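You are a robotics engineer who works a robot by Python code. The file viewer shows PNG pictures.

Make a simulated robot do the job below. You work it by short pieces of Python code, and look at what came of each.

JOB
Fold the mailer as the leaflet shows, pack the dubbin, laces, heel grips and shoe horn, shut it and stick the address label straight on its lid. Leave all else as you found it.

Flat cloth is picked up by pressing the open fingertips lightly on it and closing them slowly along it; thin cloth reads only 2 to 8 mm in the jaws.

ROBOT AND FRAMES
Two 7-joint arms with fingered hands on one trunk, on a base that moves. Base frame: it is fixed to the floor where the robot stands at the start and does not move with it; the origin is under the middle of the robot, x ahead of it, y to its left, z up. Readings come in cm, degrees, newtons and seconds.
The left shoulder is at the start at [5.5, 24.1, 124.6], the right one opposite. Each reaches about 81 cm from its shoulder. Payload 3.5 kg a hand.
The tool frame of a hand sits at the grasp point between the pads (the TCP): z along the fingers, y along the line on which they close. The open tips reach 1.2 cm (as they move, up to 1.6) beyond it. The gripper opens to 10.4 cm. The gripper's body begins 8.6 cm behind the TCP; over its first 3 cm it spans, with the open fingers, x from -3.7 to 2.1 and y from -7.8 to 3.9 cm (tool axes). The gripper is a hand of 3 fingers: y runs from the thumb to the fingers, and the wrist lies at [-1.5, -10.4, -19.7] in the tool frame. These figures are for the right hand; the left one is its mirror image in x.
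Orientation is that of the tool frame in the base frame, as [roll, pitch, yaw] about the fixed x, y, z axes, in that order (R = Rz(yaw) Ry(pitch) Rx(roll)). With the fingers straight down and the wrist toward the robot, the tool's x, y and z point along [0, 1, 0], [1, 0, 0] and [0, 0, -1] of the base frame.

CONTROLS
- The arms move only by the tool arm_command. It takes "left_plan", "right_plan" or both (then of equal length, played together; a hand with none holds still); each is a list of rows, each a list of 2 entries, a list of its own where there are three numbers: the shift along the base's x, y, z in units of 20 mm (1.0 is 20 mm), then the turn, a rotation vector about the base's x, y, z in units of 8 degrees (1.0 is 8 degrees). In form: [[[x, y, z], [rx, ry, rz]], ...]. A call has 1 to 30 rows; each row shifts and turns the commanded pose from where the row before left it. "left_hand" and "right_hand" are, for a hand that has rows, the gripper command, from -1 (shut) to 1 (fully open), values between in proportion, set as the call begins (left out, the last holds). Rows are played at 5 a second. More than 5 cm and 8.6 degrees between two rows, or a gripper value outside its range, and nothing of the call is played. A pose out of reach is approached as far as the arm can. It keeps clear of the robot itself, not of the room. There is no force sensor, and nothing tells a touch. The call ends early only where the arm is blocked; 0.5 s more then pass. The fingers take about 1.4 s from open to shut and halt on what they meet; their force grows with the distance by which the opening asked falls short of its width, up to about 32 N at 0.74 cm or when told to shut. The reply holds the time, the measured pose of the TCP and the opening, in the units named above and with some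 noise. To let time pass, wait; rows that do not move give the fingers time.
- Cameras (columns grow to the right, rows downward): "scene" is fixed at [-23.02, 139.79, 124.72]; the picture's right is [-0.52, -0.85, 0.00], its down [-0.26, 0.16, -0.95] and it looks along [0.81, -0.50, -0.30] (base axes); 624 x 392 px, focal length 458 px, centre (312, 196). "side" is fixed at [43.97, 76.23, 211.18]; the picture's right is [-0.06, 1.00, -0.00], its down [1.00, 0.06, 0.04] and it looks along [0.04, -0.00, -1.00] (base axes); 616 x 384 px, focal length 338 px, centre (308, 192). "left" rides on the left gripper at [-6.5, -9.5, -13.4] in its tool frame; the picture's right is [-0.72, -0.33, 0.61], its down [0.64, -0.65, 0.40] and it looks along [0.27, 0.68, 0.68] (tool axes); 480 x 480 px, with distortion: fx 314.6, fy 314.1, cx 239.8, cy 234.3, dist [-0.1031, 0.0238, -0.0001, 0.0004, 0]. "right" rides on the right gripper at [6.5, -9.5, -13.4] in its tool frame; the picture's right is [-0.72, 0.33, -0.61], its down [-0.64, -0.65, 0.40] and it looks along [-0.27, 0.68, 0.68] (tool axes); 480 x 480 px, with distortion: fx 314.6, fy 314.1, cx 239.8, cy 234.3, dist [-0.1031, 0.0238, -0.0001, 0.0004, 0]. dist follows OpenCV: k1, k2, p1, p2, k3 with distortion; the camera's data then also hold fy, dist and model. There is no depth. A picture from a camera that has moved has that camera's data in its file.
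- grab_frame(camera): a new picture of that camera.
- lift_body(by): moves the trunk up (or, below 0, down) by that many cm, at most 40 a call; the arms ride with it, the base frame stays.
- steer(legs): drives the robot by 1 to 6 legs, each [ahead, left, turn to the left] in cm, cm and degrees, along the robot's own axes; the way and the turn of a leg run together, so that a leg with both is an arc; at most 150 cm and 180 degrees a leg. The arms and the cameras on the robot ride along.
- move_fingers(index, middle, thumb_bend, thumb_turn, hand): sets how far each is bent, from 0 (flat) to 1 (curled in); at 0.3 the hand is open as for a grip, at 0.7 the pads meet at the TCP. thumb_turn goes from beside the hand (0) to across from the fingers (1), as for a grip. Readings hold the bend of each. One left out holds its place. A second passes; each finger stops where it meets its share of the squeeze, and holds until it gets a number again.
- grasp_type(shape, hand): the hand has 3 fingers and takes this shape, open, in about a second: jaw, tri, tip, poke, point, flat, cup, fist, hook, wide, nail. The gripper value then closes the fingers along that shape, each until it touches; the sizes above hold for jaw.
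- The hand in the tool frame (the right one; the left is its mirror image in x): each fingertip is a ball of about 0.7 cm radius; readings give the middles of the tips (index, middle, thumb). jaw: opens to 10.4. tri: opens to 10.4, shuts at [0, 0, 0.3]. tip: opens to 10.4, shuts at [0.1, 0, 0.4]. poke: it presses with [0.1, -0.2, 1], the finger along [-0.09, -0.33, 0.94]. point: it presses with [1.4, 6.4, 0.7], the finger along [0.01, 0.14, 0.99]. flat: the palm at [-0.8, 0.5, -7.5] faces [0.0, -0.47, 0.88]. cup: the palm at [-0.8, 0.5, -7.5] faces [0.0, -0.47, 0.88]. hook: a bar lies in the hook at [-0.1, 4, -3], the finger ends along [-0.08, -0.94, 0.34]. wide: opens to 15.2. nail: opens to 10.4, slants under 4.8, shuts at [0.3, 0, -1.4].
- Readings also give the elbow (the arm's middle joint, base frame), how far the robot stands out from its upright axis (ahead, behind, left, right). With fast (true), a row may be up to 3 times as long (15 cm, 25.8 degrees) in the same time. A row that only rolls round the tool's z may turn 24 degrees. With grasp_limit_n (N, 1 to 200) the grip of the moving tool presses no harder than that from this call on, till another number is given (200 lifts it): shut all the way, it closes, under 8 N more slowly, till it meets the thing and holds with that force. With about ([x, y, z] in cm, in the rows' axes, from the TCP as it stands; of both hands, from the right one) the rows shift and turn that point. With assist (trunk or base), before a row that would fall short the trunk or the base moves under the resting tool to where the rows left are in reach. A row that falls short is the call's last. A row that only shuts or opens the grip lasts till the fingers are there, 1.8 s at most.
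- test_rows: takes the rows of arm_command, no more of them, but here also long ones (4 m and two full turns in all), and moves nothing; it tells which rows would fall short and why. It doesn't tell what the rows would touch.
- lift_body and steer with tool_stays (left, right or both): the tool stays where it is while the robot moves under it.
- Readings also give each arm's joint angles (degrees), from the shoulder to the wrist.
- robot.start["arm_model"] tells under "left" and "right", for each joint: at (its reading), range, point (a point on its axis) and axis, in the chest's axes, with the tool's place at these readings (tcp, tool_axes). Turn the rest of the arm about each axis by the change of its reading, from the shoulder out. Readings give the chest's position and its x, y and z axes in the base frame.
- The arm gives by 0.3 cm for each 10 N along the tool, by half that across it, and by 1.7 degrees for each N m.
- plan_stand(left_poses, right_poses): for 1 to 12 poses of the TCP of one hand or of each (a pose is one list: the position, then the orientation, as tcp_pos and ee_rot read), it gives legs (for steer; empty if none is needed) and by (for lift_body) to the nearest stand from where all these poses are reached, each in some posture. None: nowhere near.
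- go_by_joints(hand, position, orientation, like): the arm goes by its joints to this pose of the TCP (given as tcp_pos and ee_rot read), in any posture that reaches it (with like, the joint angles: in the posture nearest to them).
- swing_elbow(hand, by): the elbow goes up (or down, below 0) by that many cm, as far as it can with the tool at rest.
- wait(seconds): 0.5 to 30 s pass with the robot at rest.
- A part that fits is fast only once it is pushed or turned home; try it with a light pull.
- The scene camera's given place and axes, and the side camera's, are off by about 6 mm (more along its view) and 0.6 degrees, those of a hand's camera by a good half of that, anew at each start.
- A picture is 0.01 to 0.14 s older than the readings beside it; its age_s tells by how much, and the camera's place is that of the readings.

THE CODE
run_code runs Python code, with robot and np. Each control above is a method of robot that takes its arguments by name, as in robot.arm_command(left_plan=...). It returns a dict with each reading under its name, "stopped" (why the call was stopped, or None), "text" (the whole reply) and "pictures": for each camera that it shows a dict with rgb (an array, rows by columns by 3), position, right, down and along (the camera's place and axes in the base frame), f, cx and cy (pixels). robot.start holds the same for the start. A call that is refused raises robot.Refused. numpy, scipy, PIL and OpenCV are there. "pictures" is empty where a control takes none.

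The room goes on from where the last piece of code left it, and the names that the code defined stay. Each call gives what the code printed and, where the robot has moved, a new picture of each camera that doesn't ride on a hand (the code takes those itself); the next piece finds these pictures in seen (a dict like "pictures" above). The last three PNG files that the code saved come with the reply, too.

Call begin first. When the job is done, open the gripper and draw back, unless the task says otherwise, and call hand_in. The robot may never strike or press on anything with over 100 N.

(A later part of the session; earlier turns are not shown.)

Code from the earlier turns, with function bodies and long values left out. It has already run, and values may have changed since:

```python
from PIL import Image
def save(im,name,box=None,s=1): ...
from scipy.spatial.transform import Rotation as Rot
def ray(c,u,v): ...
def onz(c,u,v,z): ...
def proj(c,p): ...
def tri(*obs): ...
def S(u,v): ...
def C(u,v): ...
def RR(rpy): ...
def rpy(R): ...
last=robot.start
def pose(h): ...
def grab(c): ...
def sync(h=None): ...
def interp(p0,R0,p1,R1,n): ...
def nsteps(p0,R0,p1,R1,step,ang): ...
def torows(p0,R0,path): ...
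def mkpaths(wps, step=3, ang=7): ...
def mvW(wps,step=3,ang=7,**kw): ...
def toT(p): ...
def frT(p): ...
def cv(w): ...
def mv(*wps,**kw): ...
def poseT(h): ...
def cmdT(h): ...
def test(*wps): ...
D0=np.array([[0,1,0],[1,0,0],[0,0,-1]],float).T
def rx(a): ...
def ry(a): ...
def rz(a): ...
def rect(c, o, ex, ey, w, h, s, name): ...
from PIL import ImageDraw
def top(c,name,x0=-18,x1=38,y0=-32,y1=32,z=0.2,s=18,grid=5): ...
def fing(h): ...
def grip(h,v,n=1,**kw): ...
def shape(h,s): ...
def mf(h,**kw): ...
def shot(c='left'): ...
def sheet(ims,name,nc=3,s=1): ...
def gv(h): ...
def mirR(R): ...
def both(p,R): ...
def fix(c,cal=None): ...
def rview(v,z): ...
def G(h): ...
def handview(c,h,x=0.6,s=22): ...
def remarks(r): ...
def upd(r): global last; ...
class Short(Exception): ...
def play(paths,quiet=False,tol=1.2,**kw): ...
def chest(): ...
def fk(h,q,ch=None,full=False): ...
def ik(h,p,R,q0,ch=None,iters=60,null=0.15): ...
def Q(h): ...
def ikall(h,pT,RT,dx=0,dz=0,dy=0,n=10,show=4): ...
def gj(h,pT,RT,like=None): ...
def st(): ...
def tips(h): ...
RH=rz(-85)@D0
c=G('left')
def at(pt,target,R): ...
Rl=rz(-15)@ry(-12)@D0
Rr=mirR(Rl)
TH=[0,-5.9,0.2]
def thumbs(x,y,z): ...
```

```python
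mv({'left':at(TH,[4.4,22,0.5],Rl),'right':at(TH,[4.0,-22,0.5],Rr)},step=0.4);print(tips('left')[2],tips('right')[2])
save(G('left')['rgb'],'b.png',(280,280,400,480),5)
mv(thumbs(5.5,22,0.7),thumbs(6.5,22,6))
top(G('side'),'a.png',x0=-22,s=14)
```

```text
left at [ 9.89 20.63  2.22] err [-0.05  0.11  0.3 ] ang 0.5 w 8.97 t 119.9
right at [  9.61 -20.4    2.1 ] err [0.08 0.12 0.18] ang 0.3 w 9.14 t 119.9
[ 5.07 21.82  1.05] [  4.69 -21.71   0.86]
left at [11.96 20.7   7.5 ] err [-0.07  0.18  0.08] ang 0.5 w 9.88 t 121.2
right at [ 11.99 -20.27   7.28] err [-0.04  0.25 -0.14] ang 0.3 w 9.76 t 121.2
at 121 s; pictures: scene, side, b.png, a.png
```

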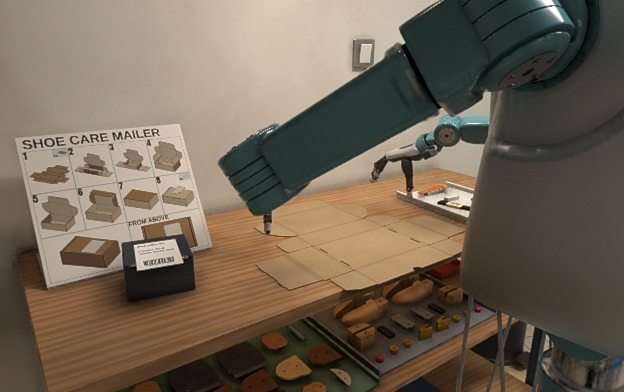

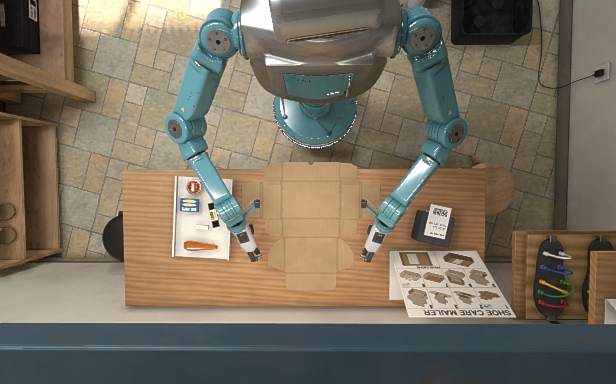

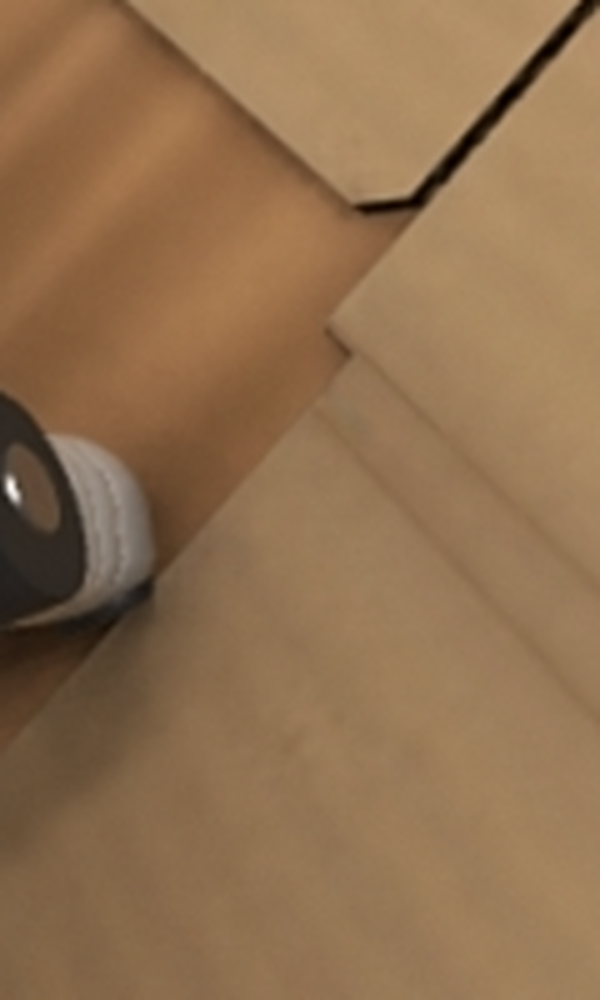

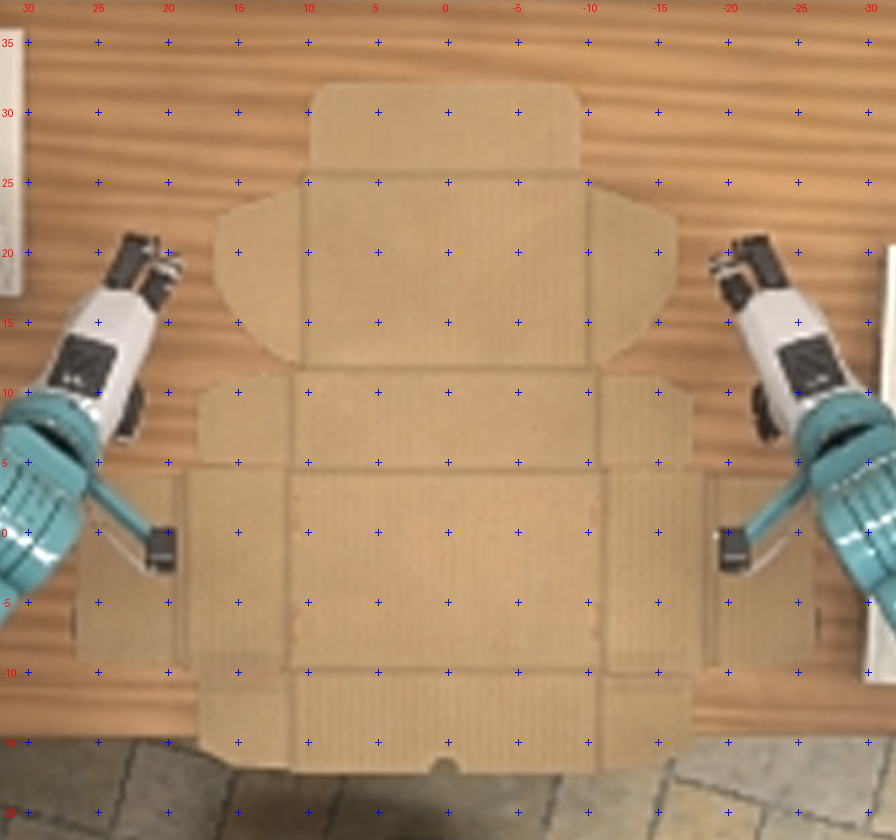

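```python
mv({'left':([0,4,5],RH),'right':([-6,-22,12],rz(30)@ry(-20)@D0)})
grip('left',1);print(fing('left'))
mv({'left':([0,4,1.05],RH)},step=1)
shape('right','nail');grip('right',-0.1);print(fing('right'))
mf('right',index=0.25,middle=0.25);upd(robot.wait(seconds=0.5));print(fing('right'))
Rk=rz(30)@ry(-38)@D0
def fw(t,r=6.0,off=0.9,x0=-9.85,y=-6):
    t=np.radians(t);return np.array([x0-r*np.cos(t)-off*np.sin(t),y,0.1+r*np.sin(t)-off*np.cos(t)])
tp=np.array(last['right_fingertips'][2])
test(*[{'right':at(tp,p,Rk)} for p in [[-20,-12,8],[-20,-6,-1.5],fw(0),fw(45),fw(90),fw(130)]])
```

```text
left at [-0.18  3.97  5.05] err [-0.18 -0.03  0.05] ang 0.2 w 9.8 t 124.0
right at [ -6.11 -21.92  12.18] err [-0.11  0.08  0.18] ang 0.4 w 9.84 t 124.0
('jaw', 9.8, [0.31, 0.3, 0.08, 0.97], [[-0.56, 5.87, 0.37], [1.13, 5.97, 0.48], [0.02, -5.87, 0.21]])
left at [-0.27  4.06  1.39] err [-0.27  0.06  0.34] ang 0.3 w 9.73 t 125.6
('nail', 4.7, [0.61, 0.93, 0.39, 1.0], [[0.06, 3.13, -1.31], [-0.82, -0.41, -4.7], [0.08, -3.14, -1.41]])
('fingers', 6.17, [0.43, 0.44, 0.39, 1.0], [[0.65, 4.25, 0.28], [-1.04, 4.42, -0.4], [0.08, -3.14, -1.41]])
every row is in reach
right fingertips at the last pose, as now bent (base frame): [[53.7, 74.1, 90.6], [54.2, 72.6, 91.2], [48.1, 69.9, 87.4]]
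at 130 s; pictures: scene, side
```

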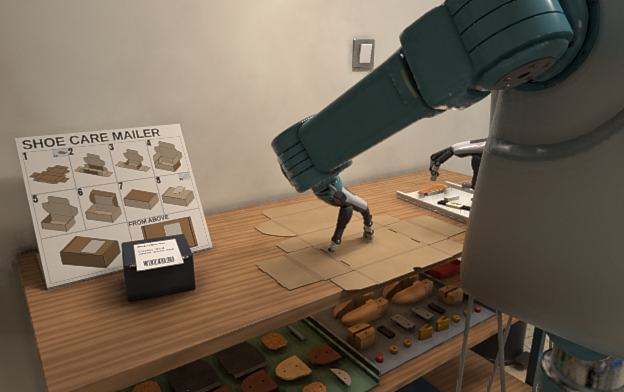

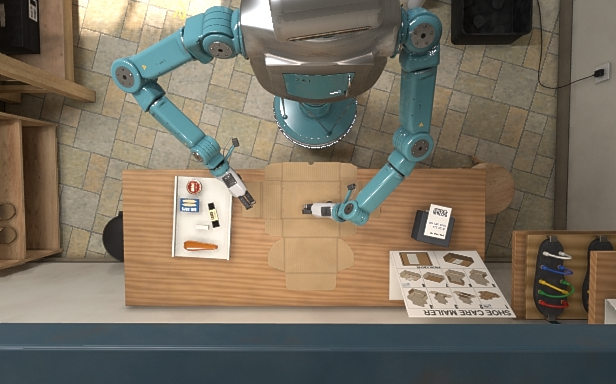

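```python
mf('right',index=0.2,middle=0.2);print(fing('right'))
Rk=rz(15)@ry(-38)@D0
def fw(t,r=6.0,off=0.9,x0=-9.85,y=-8.5):
    t=np.radians(t);return np.array([x0-r*np.cos(t)-off*np.sin(t),y,0.1+r*np.sin(t)-off*np.cos(t)])
tp=np.array(last['right_fingertips'][2])
def rt(p): return {'right':at(tp,p,Rk)}
mv(rt([-19.5,-12,7]),rt([-19.5,-8.5,-1.5]));print(tips('right'))
mv(rt([-16,-8.5,-1.5]),step=1);ims=[G('left')['rgb'],G('right')['rgb']]
mv(*[rt(fw(t)) for t in range(0,46,5)]);print(tips('right'))
ims+=[G('left')['rgb'],G('right')['rgb']];sheet(ims,'a.png',2,1.3)
```

```text
('fingers', 8.92, [0.21, 0.21, 0.39, 1.0], [[0.77, 7.22, -0.4], [-1.07, 7.44, 0.09], [0.08, -3.14, -1.41]])
right at [-16.4   -7.74  -0.62] err [-0.15 -0.02  0.06] ang 0.6 w 8.93 t 134.2
[[-11.39  -5.58   4.19]
 [-10.31  -7.24   4.11]
 [-19.64  -8.54  -1.47]]
right at [-12.75  -7.84  -0.51] err [ 0.   -0.12  0.17] ang 0.2 w 8.93 t 135.6
right at [-11.77  -7.68   4.59] err [-0.29  0.03  0.06] ang 0.3 w 9.06 t 138.1
[[ -6.73  -5.5    9.36]
 [ -5.66  -7.16   9.29]
 [-14.97  -8.53   3.75]]
at 138 s; pictures: scene, side, a.png
```

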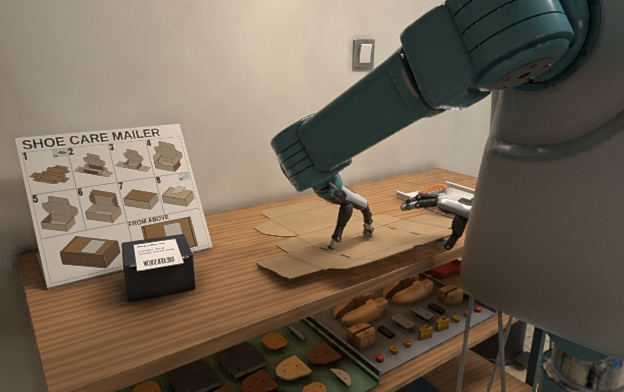

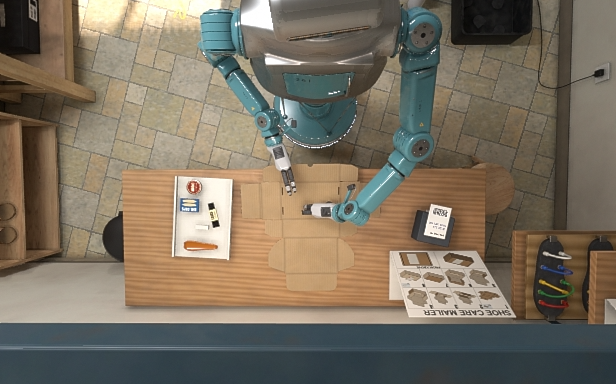

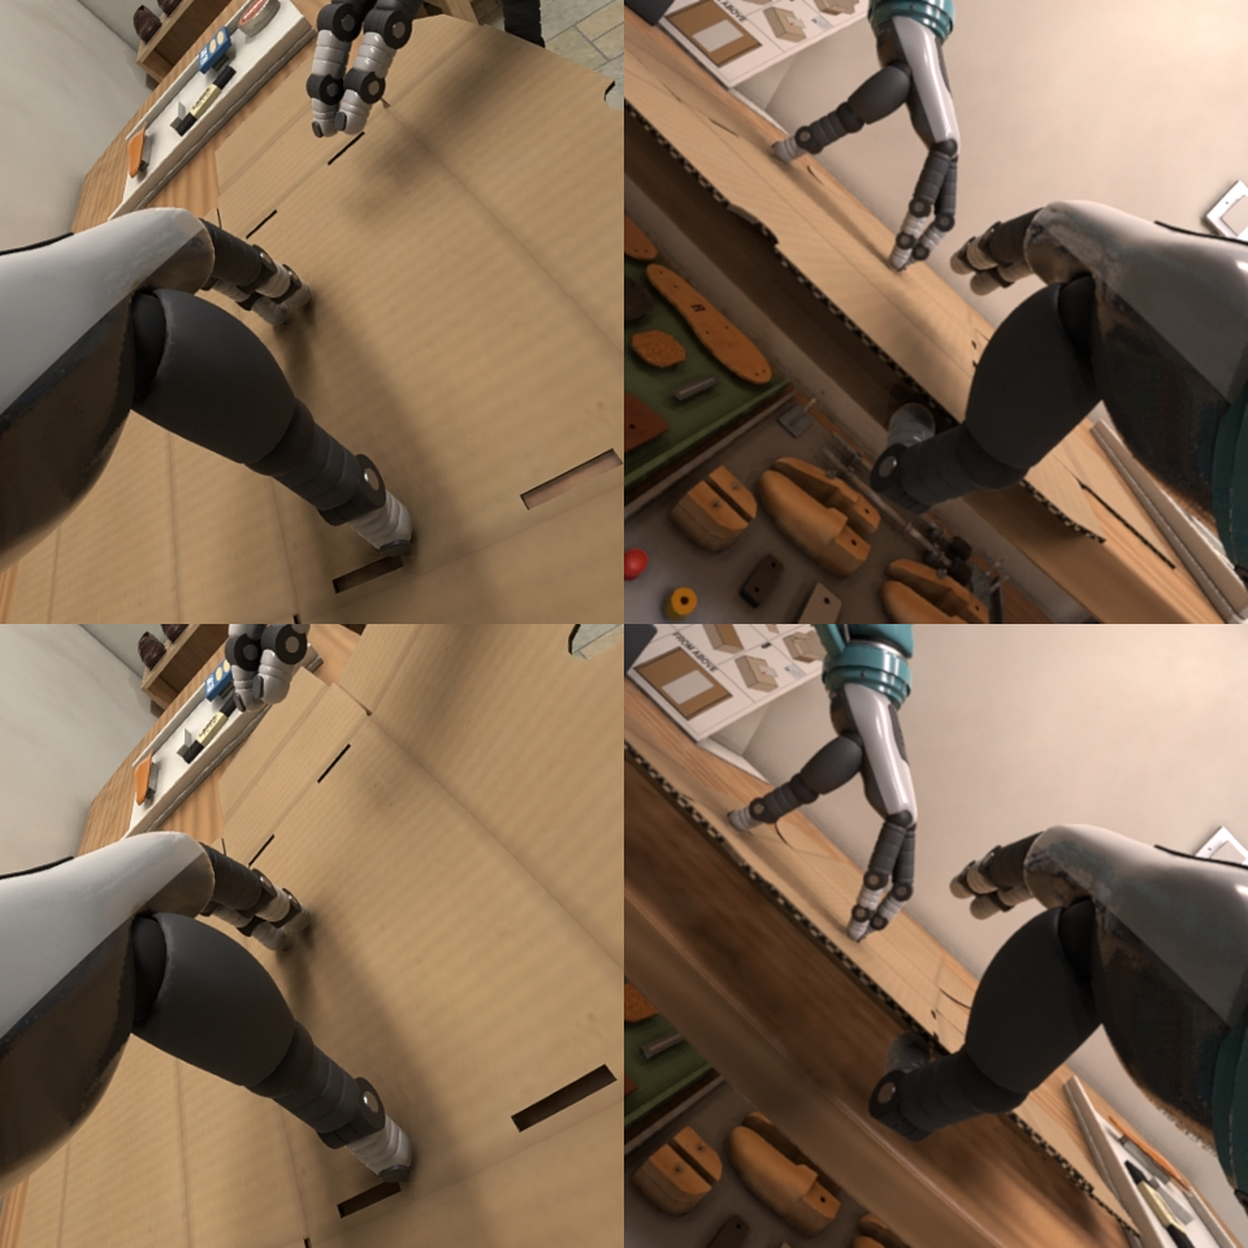

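```python
print(poseT('left')[0],cmdT('left')[0],fing('left'));print(tips('left'))
c=G('scene');save(c['rgb'],'a.png',(230,160,500,310),5)
top(G('side'),'b.png',x0=-22,s=14)
```

```text
[-0.1   3.83  1.71] [-0.    4.    1.05] ('jaw', 9.85, [0.31, 0.3, 0.02, 0.97], [[-0.56, 5.87, 0.37], [1.17, 5.84, 0.42], [-0.05, -6.01, 0.01]])
[[-0.13 -2.07  1.42]
 [ 1.59 -1.88  1.38]
 [-0.68  9.82  1.62]]
at 138 s; pictures: a.png, b.png
```

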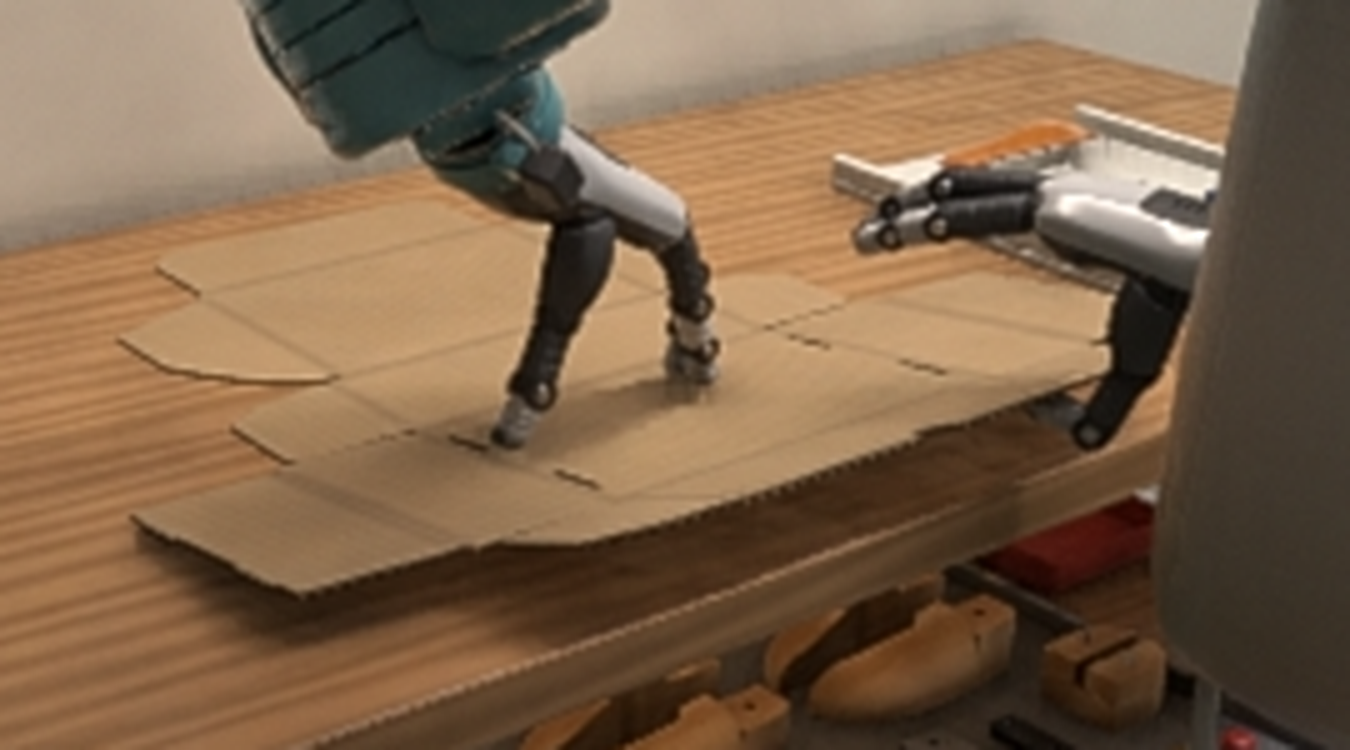

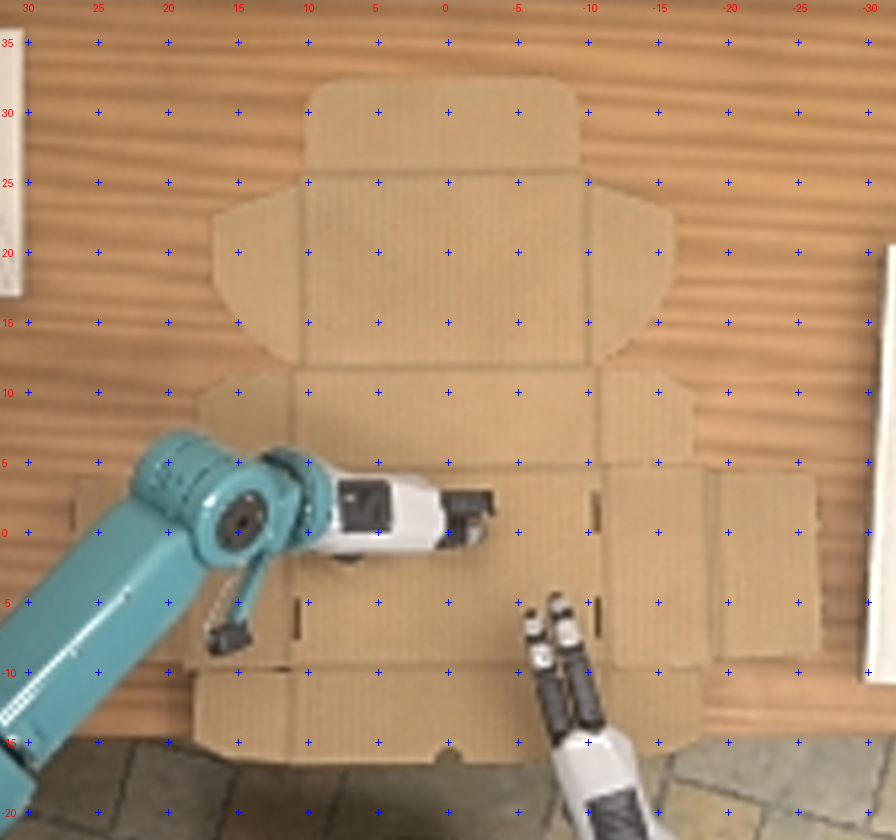

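```python
mv(rt(fw(20)),rt(fw(0)),rt([-16,-8.5,-1.5]),step=1)
print(poseT('left')[0]);c=G('scene');save(c['rgb'],'a.png',(230,160,500,310),5)
mv({'left':([0,4,3.5],RH)})
shape('left','wide');shape('left','jaw');print(fing('left'))
top(G('side'),'b.png',x0=-22,s=14)
```

```text
right at [-12.95  -7.68  -0.72] err [-0.2   0.04 -0.04] ang 0.2 w 8.95 t 139.9
[-0.06  3.97  1.26]
left at [-0.31  4.25  3.76] err [-0.31  0.25  0.26] ang 0.2 w 10.29 t 140.8
('jaw', 9.89, [0.29, 0.28, 0.26, 0.98], [[-0.59, 5.89, 0.21], [1.14, 6.24, 0.23], [-0.23, -6.12, 0.15]])
at 143 s; pictures: scene, side, a.png, b.png
```

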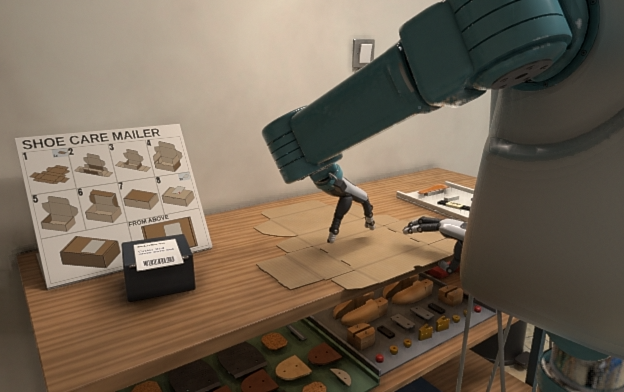

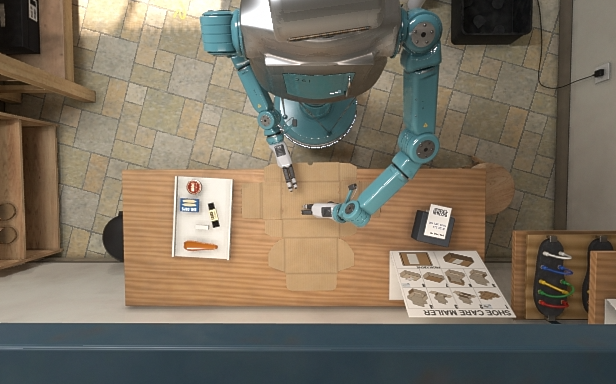

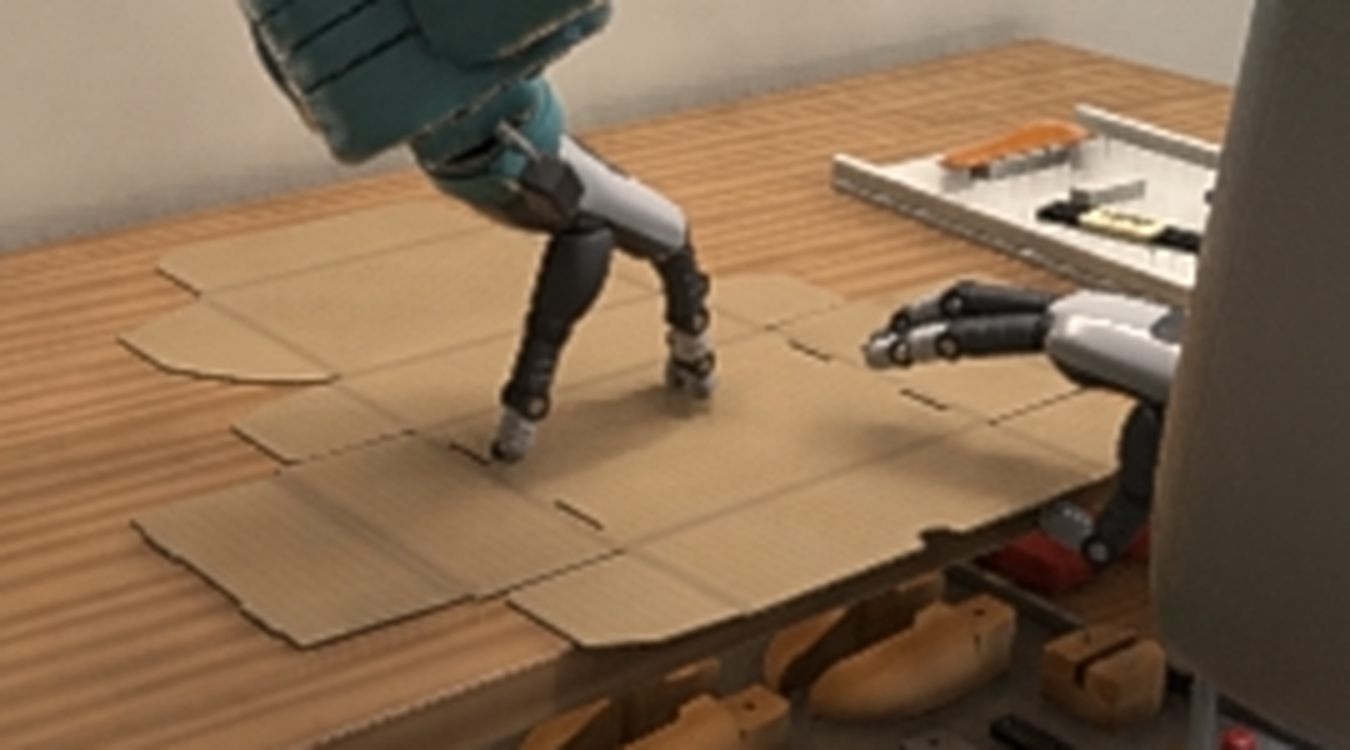

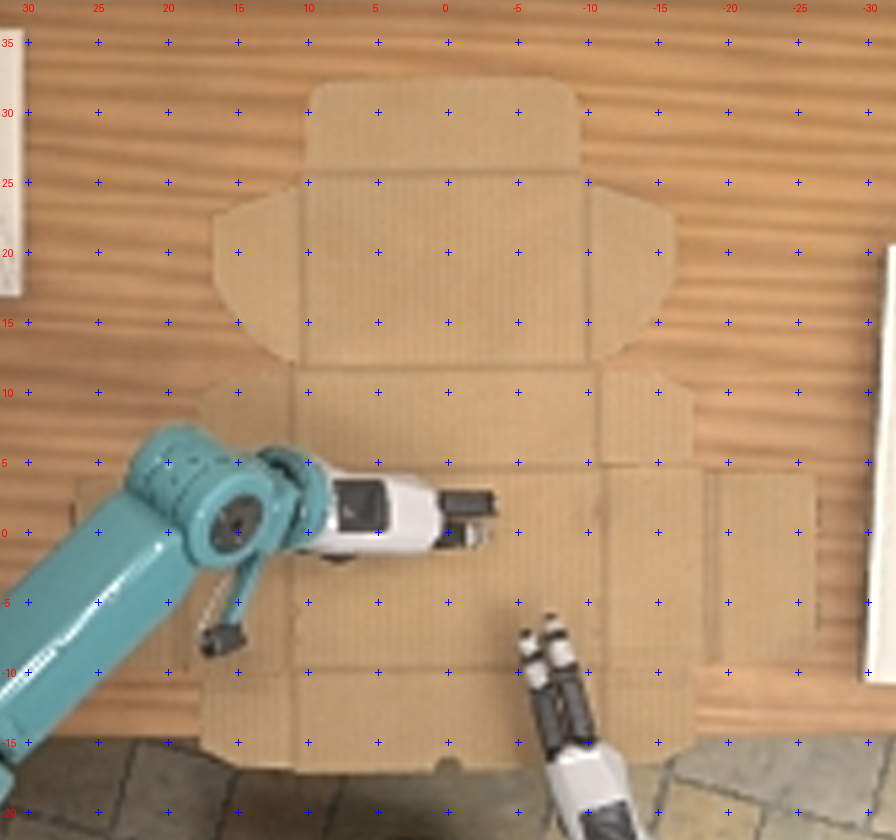

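```python
shape('left','tip');upd(robot.wait(seconds=1));print(fing('left'))
RH2=ry(30)@rz(-90)@D0
test({'left':([-7.5,3.5,3],RH2)},{'left':([-7.5,3.5,0.8],RH2)})
mv({'left':([-7.5,3.5,3],RH2)})
for z in (1.3,1.0,0.75):
    mv({'left':([-7.5,3.5,z],RH2)});print(tips('left'))
```

```text
('tip', 9.94, [0.3, 0.93, 0.33, 0.97], [[-0.17, 5.88, 0.15], [0.86, -0.4, -4.74], [0.0, -5.84, 0.16]])
left hand would fall short: row 2 (row 2: the arm is stretched; short by 1.3 cm and 0.0 degrees; the last pose is in reach with the trunk moved by -10.0 cm; with assist the robot looks for a place from which the rows are in reach)
left fingertips at the last pose, as now bent (base frame): [[46.9, 73.4, 82.7], [49.9, 79.8, 86.5], [46.3, 85.2, 82.7]]
left at [-7.68  3.76  3.14] err [-0.18  0.26  0.14] ang 0.4 w 9.94 t 146.1
REM: ['left hand out of reach, approached as far as the arm can: row 1 (row 1: the arm is stretched; short by 0.5 cm and 0.0 degrees)']
left at [-7.71  3.83  2.  ] err [-0.21  0.33  0.7 ] ang 0.2 w 9.94 t 146.8
[[-7.95 -2.05  1.95]
 [-4.6   4.22  5.68]
 [-7.77  9.67  1.86]]
left at [-7.9   3.7   1.63] err [-0.4   0.2   0.63] ang 0.3 w 9.94 t 147.4
[[-8.15 -2.18  1.58]
 [-4.79  4.08  5.31]
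 [-7.95  9.54  1.5 ]]
REM: ['left hand out of reach, approached as far as the arm can: row 1 (row 1: the arm is stretched; short by 0.3 cm and 0.0 degrees)']
left at [-7.9   3.7   1.63] err [-0.4   0.2   0.88] ang 0.3 w 9.94 t 147.6
[[-8.15 -2.18  1.58]
 [-4.79  4.08  5.31]
 [-7.95  9.54  1.5 ]]
at 148 s; pictures: scene, side
```

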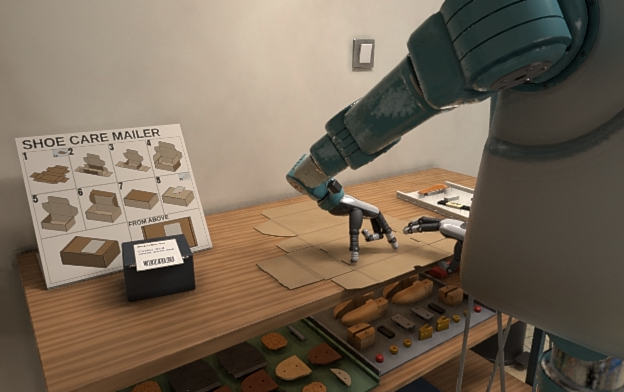

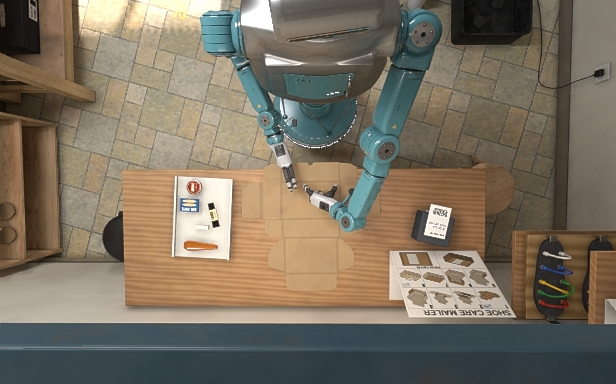

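```python
upd(robot.lift_body(by=-6,tool_stays='both'));sync();st()
mv({'left':([-7.5,3.5,2],RH2)},{'right':at(tp,[-16,-8.5,-1.5],Rk)})
for z in (1.1,0.8,0.6):
    mv({'left':([-7.5,3.5,z],RH2)});print(tips('left')[[0,2]])
```

```text
base [3.08, 75.66, 3.3] chest [-47.21   2.6   39.23] [-30.7, 44.8]
left [-7.85  3.7   1.67] [ 66.4  11.2 -73.5  53.5 107.  -78.1 -48.9] elbow [-18.92  29.61  24.37]
right [-12.98  -7.69  -0.67] [-16.7  21.5 -31.3 120.5 -51.6 -25.9  58.9] elbow [-54.61 -31.14  11.75]
left at [-7.61  3.53  1.97] err [-0.11  0.03 -0.03] ang 0.3 w 9.94 t 150.1
right at [-12.59  -7.83  -0.61] err [ 0.16 -0.11  0.07] ang 0.2 w 8.95 t 150.1
left at [-7.63  3.5   1.09] err [-0.13 -0.   -0.01] ang 0.2 w 9.94 t 150.6
[[-7.84 -2.38  1.04]
 [-7.69  9.47  0.98]]
left at [-7.48  3.45  1.14] err [ 0.02 -0.05  0.34] ang 0.2 w 10.39 t 151.3
[[-7.59 -2.46  0.96]
 [-7.67  9.46  1.06]]
left at [-7.44  3.44  1.13] err [ 0.06 -0.06  0.53] ang 0.1 w 9.21 t 152.0
[[-7.62 -2.47  0.97]
 [-7.66  9.46  1.16]]
at 152 s; pictures: scene, side
```

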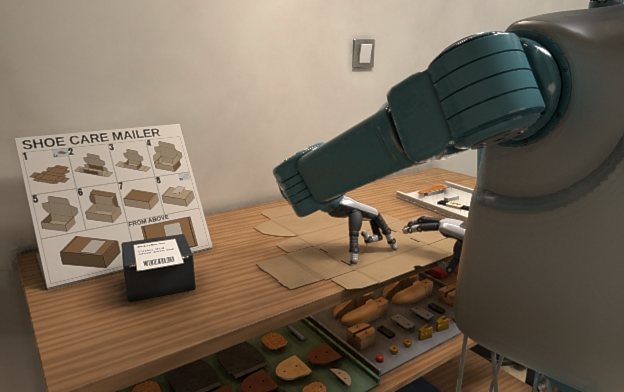

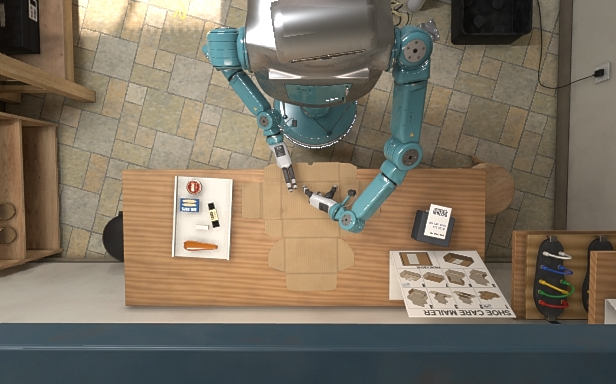

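```python
# blank model (flat coords, floor centre origin). name:(parent, hinge point, hinge dir (valley=+), polygon)
def mkblank():
    B={'floor':(None,None,None,[(-7.15,-11.25),(7.15,-11.25),(7.15,11.25),(-7.15,11.25)])}
    B['F']=('floor',(-7.15,0),(0,1),[(-7.15,-11),(-14.35,-11),(-14.35,11),(-7.15,11)])
    B['B']=('floor',(7.15,0),(0,-1),[(7.15,-11),(14.45,-11),(14.45,11),(7.15,11)])
    B['lid']=('B',(14.45,0),(0,-1),[(14.45,-10.1),(28.35,-10.1),(28.35,10.1),(14.45,10.1)])
    B['tuck']=('lid',(28.35,0),(0,-1),[(28.35,-9.65),(33.6,-9.55),(34.6,-9.0),(35.05,-8),(35.05,8),(34.6,9),(33.6,9.55),(28.35,9.65)])
    for n,s in(('L',1),('R',-1)):
        f=lambda P_:[(x,s*y) for x,y in P_]
        B['eF'+n]=('F',(0,11*s),(s,0),f([(-7.45,11),(-7.45,17.3),(-7.85,17.7),(-12.6,17.7),(-13.9,15.3),(-14.2,11)]))
        B['eB'+n]=('B',(0,11*s),(s,0),f([(7.45,11),(7.45,17.3),(7.85,17.7),(12.6,17.7),(13.9,15.3),(14.2,11)]))
        B['s'+n]=('floor',(0,11.25*s),(s,0),f([(-7.3,11.25),(-7.3,18.7),(7.3,18.7),(7.3,11.25)]))
        B['p'+n]=('s'+n,(0,18.7*s),(s,0),f([(-6.9,18.7),(-6.9,19.4),(6.9,19.4),(6.9,18.7)]))
        B['i'+n]=('p'+n,(0,19.4*s),(s,0),f([(-6.9,19.4),(-6.6,26.45),(-5.1,26.45),(-5,26.7),(-2.6,26.7),(-2.5,26.45),(2.5,26.45),(2.6,26.7),(5,26.7),(5.1,26.45),(6.6,26.45),(6.9,19.4)]))
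        B['d'+n]=('lid',(0,10.1*s),(s,0),f([(14.6,10.1),(15.4,12.2),(17.5,14.4),(20.5,16.45),(25.5,16.45),(27.7,10.1)]))
    return B
BL=mkblank()
Z={'x':-2.65,'y':0.1,'yaw':0.0}
def frames(Z):
    Fr={}
    for n,(par,hp,hd,poly) in BL.items():
        if par is None: Fr[n]=(rz(Z['yaw'])@ry(Z.get('pitch',0))@rx(Z.get('roll',0)),np.array([Z['x'],Z['y'],Z.get('z',0.05)]));continue
        R0,t0=Fr[par];Rh=Rot.from_rotvec(np.radians(Z.get(n,0))*np.array([*hd,0.])).as_matrix();p=np.array([*hp,0.])
        Fr[n]=(R0@Rh,t0+R0@(p-Rh@p))
    return Fr
def bp(n,x,y,z=0,Zz=None):
    R,t=frames(Zz or Z)[n];return R@np.array([x,y,z],float)+t
def overlay(c,Zz=None,s=2,only=None,box=None):
    I=Image.fromarray(c['rgb']).resize((int(c['rgb'].shape[1]*s),int(c['rgb'].shape[0]*s)),Image.LANCZOS);d=ImageDraw.Draw(I)
    for n,(R,t) in frames(Zz or Z).items():
        if only and n not in only: continue
        Pp=np.array([(*p,0) for p in BL[n][3]],float)@R.T+t;Pp=np.vstack([Pp,Pp[:1]])
        pts=np.vstack([np.linspace(a,b,max(2,int(np.linalg.norm(b-a)*2.5))) for a,b in zip(Pp[:-1],Pp[1:])])
        W=frT(pts);dd=W-c['position'];ok=(dd@c['along'])>0.55*np.linalg.norm(dd,axis=1)
        if ok.any():
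            for u,v in (proj(c,W[ok])+0.5)*s: d.rectangle([u-.5,v-.5,u+.5,v+.5],fill=(0,255,255))
    if box: I=I.crop([b*s for b in box])
    return np.array(I)
def fitang(n,pt,c,u,v):
    best=min(np.arange(-40,200,0.5),key=lambda a:np.linalg.norm(proj(c,frT(bp(n,*pt,Zz=dict(Z,**{n:a}))))[0]-[u,v]))
    return best,np.linalg.norm(proj(c,frT(bp(n,*pt,Zz=dict(Z,**{n:best}))))[0]-[u,v])
def look(*hs,s=1.6):
    global CV
    CV={h:G(h) for h in ('scene','side')+hs}
    a=overlay(CV['scene'],s=3.5,box=(230,110,490,310));b=overlay(CV['side'],s=3.5,box=(220,130,400,330))
    Image.fromarray(np.hstack([a,b])).save('a.png')
    if hs: Image.fromarray(np.hstack([overlay(CV[h],s=s) for h in hs])).save('b.png')
Rk=rz(10)@ry(-38)@D0
mv(*[rt(fw(t)) for t in range(0,46,5)]);print(tips('left')[[0,2]])
mv(*[rt(fw(t)) for t in range(50,91,5)]);print(tips('left')[[0,2]])
Z['F']=90;look('left','right')
```

```text
right at [-11.22  -8.11   4.46] err [ 0.2  -0.11 -0.07] ang 0.3 w 9.1 t 156.5
[[-7.49 -1.73  0.99]
 [-7.43  9.05  1.13]]
right at [-7.59 -8.05  7.01] err [-0.15 -0.06  0.09] ang 0.2 w 9.11 t 158.7
[[-7.4  -1.76  1.09]
 [-7.45  8.88  1.15]]
at 159 s; pictures: scene, side, a.png, b.png
```

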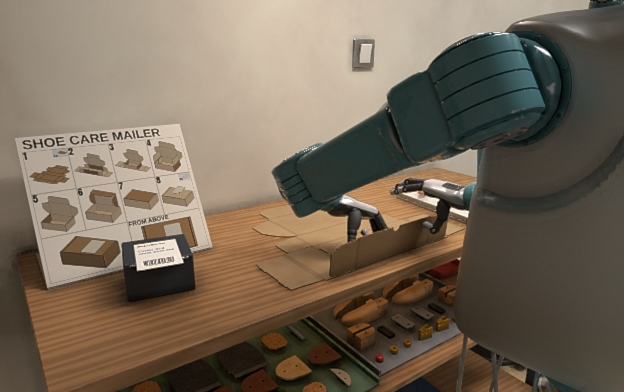

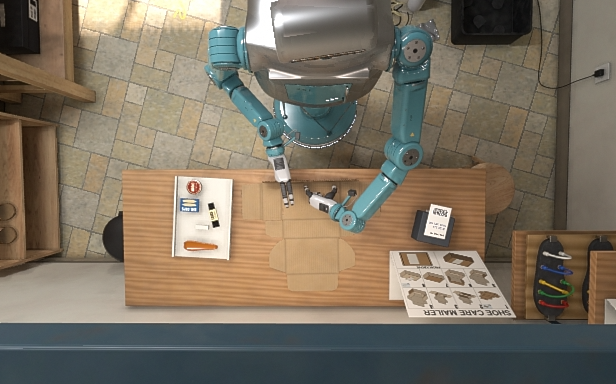

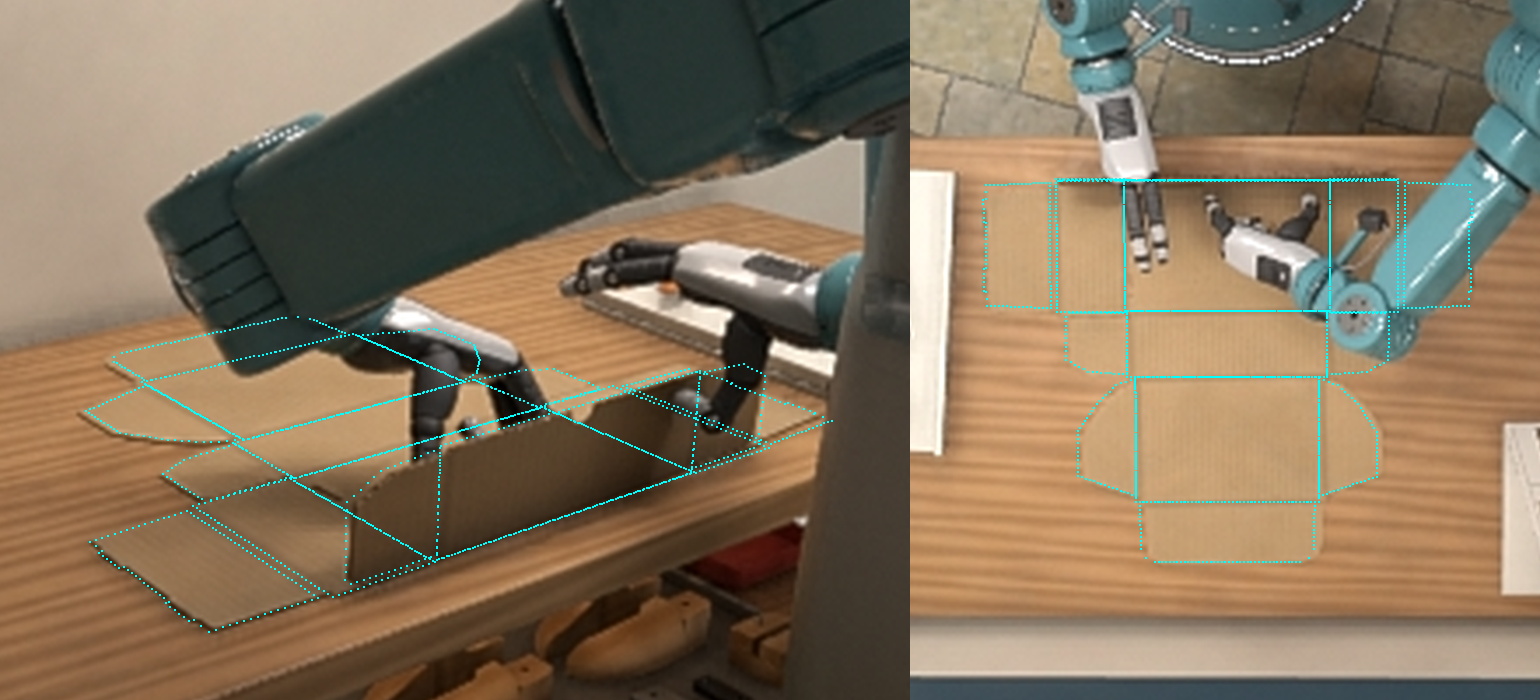

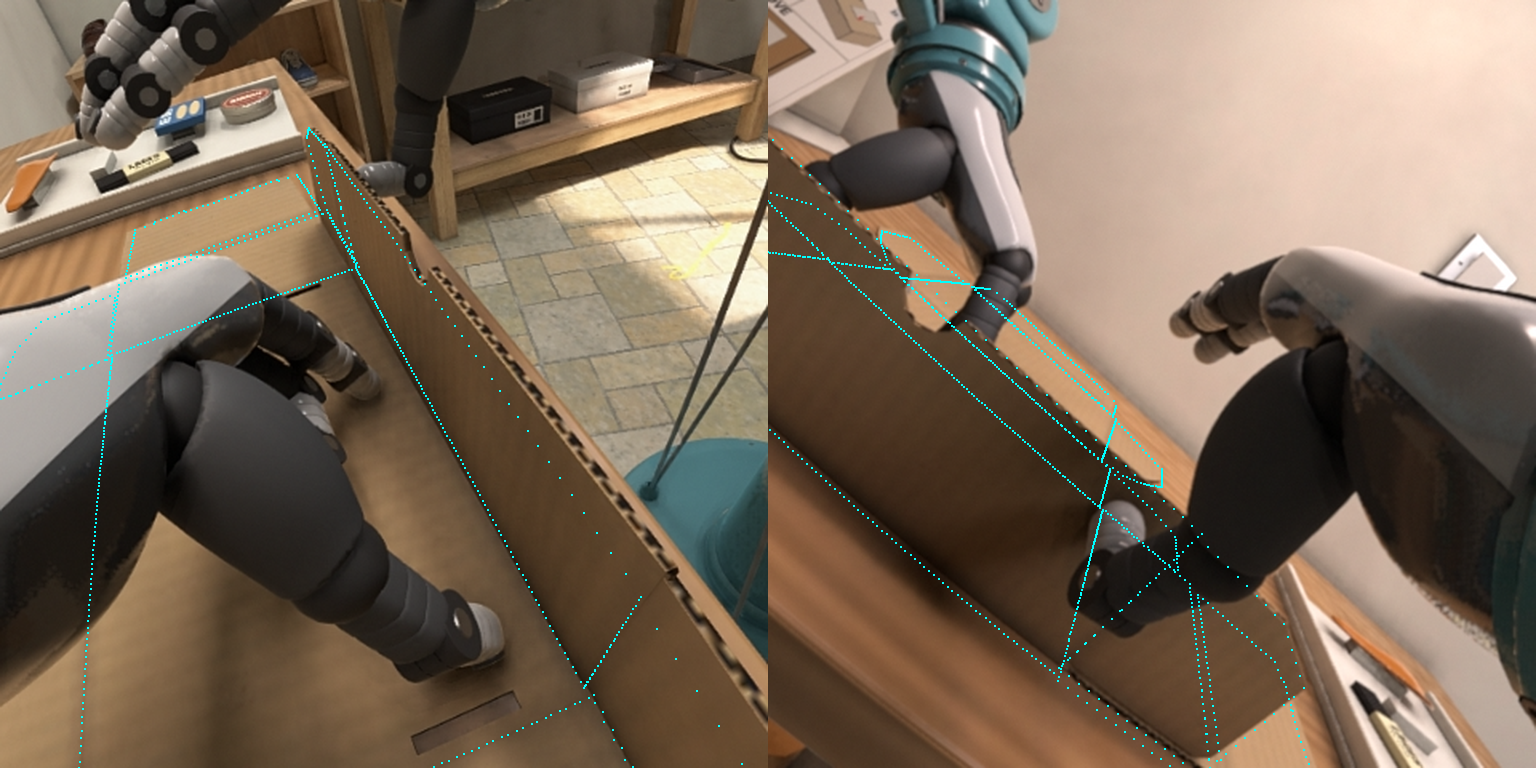

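```python
print(fitang('F',(-14.35,11),CV['left'],672/1.6,572/1.6))
mv(rt(fw(70)),rt(fw(50)),rt(fw(30)))
Z['F']=60;look('left')
```

```text
(np.float64(84.5), np.float64(5.261757156597235))
right at [-12.09  -7.99   3.09] err [ 0.1   0.01 -0.05] ang 0.2 w 8.94 t 162.4
at 162 s; pictures: scene, side, a.png, b.png
```

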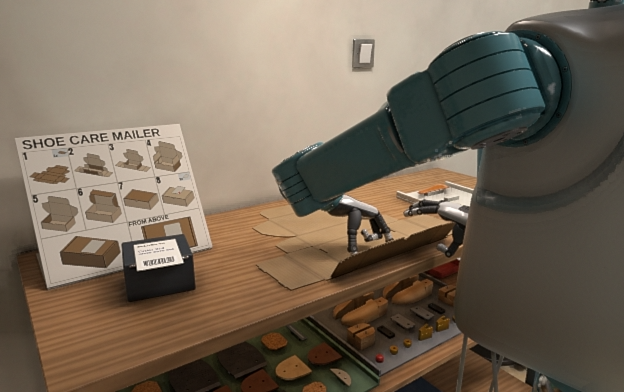

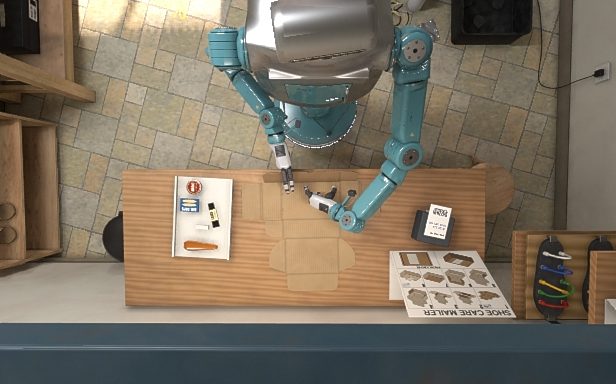

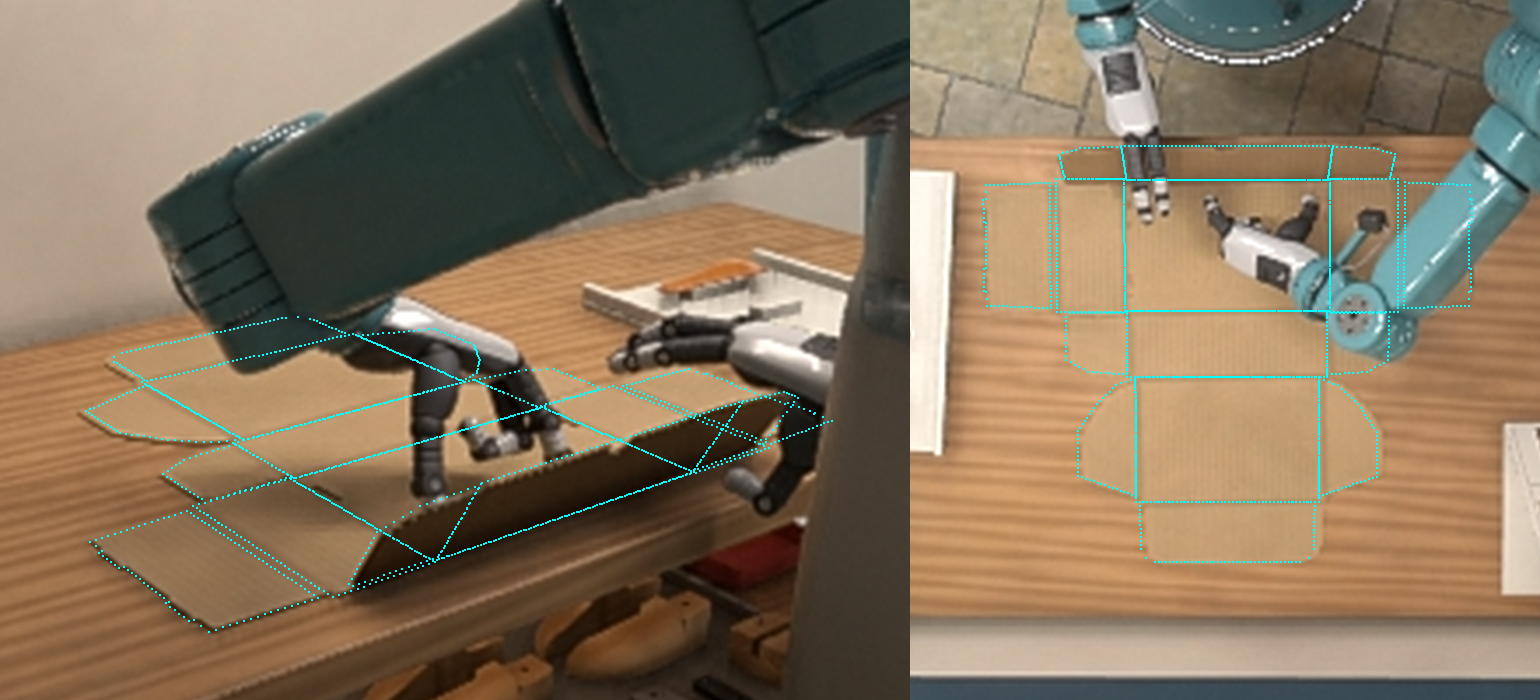

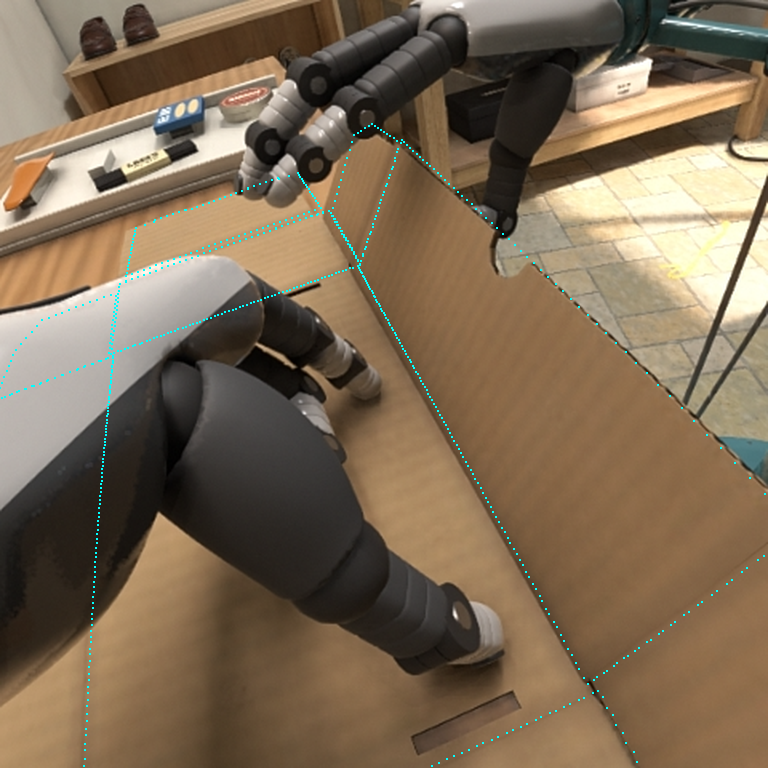

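```python
mv({'left':([-7.5,3.5,2.5],RH2)},{'left':([-5.8,3.5,2.5],RH2)},quiet=True)
grip('left',1);print(fing('left'))
mv({'left':([-5.8,3.5,0.7],RH2)},step=0.7)
mv(*[rt(fw(t)) for t in range(50,119,4)]);print(tips('left')[[0,2]])
Z['F']=114;c=G('left');Image.fromarray(overlay(c,s=1.6)).save('c.png')
mv(rt(fw(100)),rt(fw(80)),rt(fw(60)))
Z['F']=87;look('left')
```

```text
('tip', 9.74, [0.31, 0.93, 0.34, 0.98], [[-0.01, 5.83, 0.3], [0.86, -0.4, -4.74], [-0.01, -5.94, 0.22]])
left at [-5.64  3.47  1.02] err [ 0.16 -0.03  0.32] ang 0.2 w 9.79 t 166.8
right at [-4.41 -7.9   6.89] err [0.11 0.1  0.25] ang 0.2 w 8.94 t 170.9
[[-5.89 -2.17  1.04]
 [-5.79  9.29  1.26]]
right at [-10.12  -7.88   5.75] err [0.21 0.12 0.08] ang 0.3 w 8.94 t 172.5
at 173 s; pictures: scene, side, c.png, a.png, b.png
```

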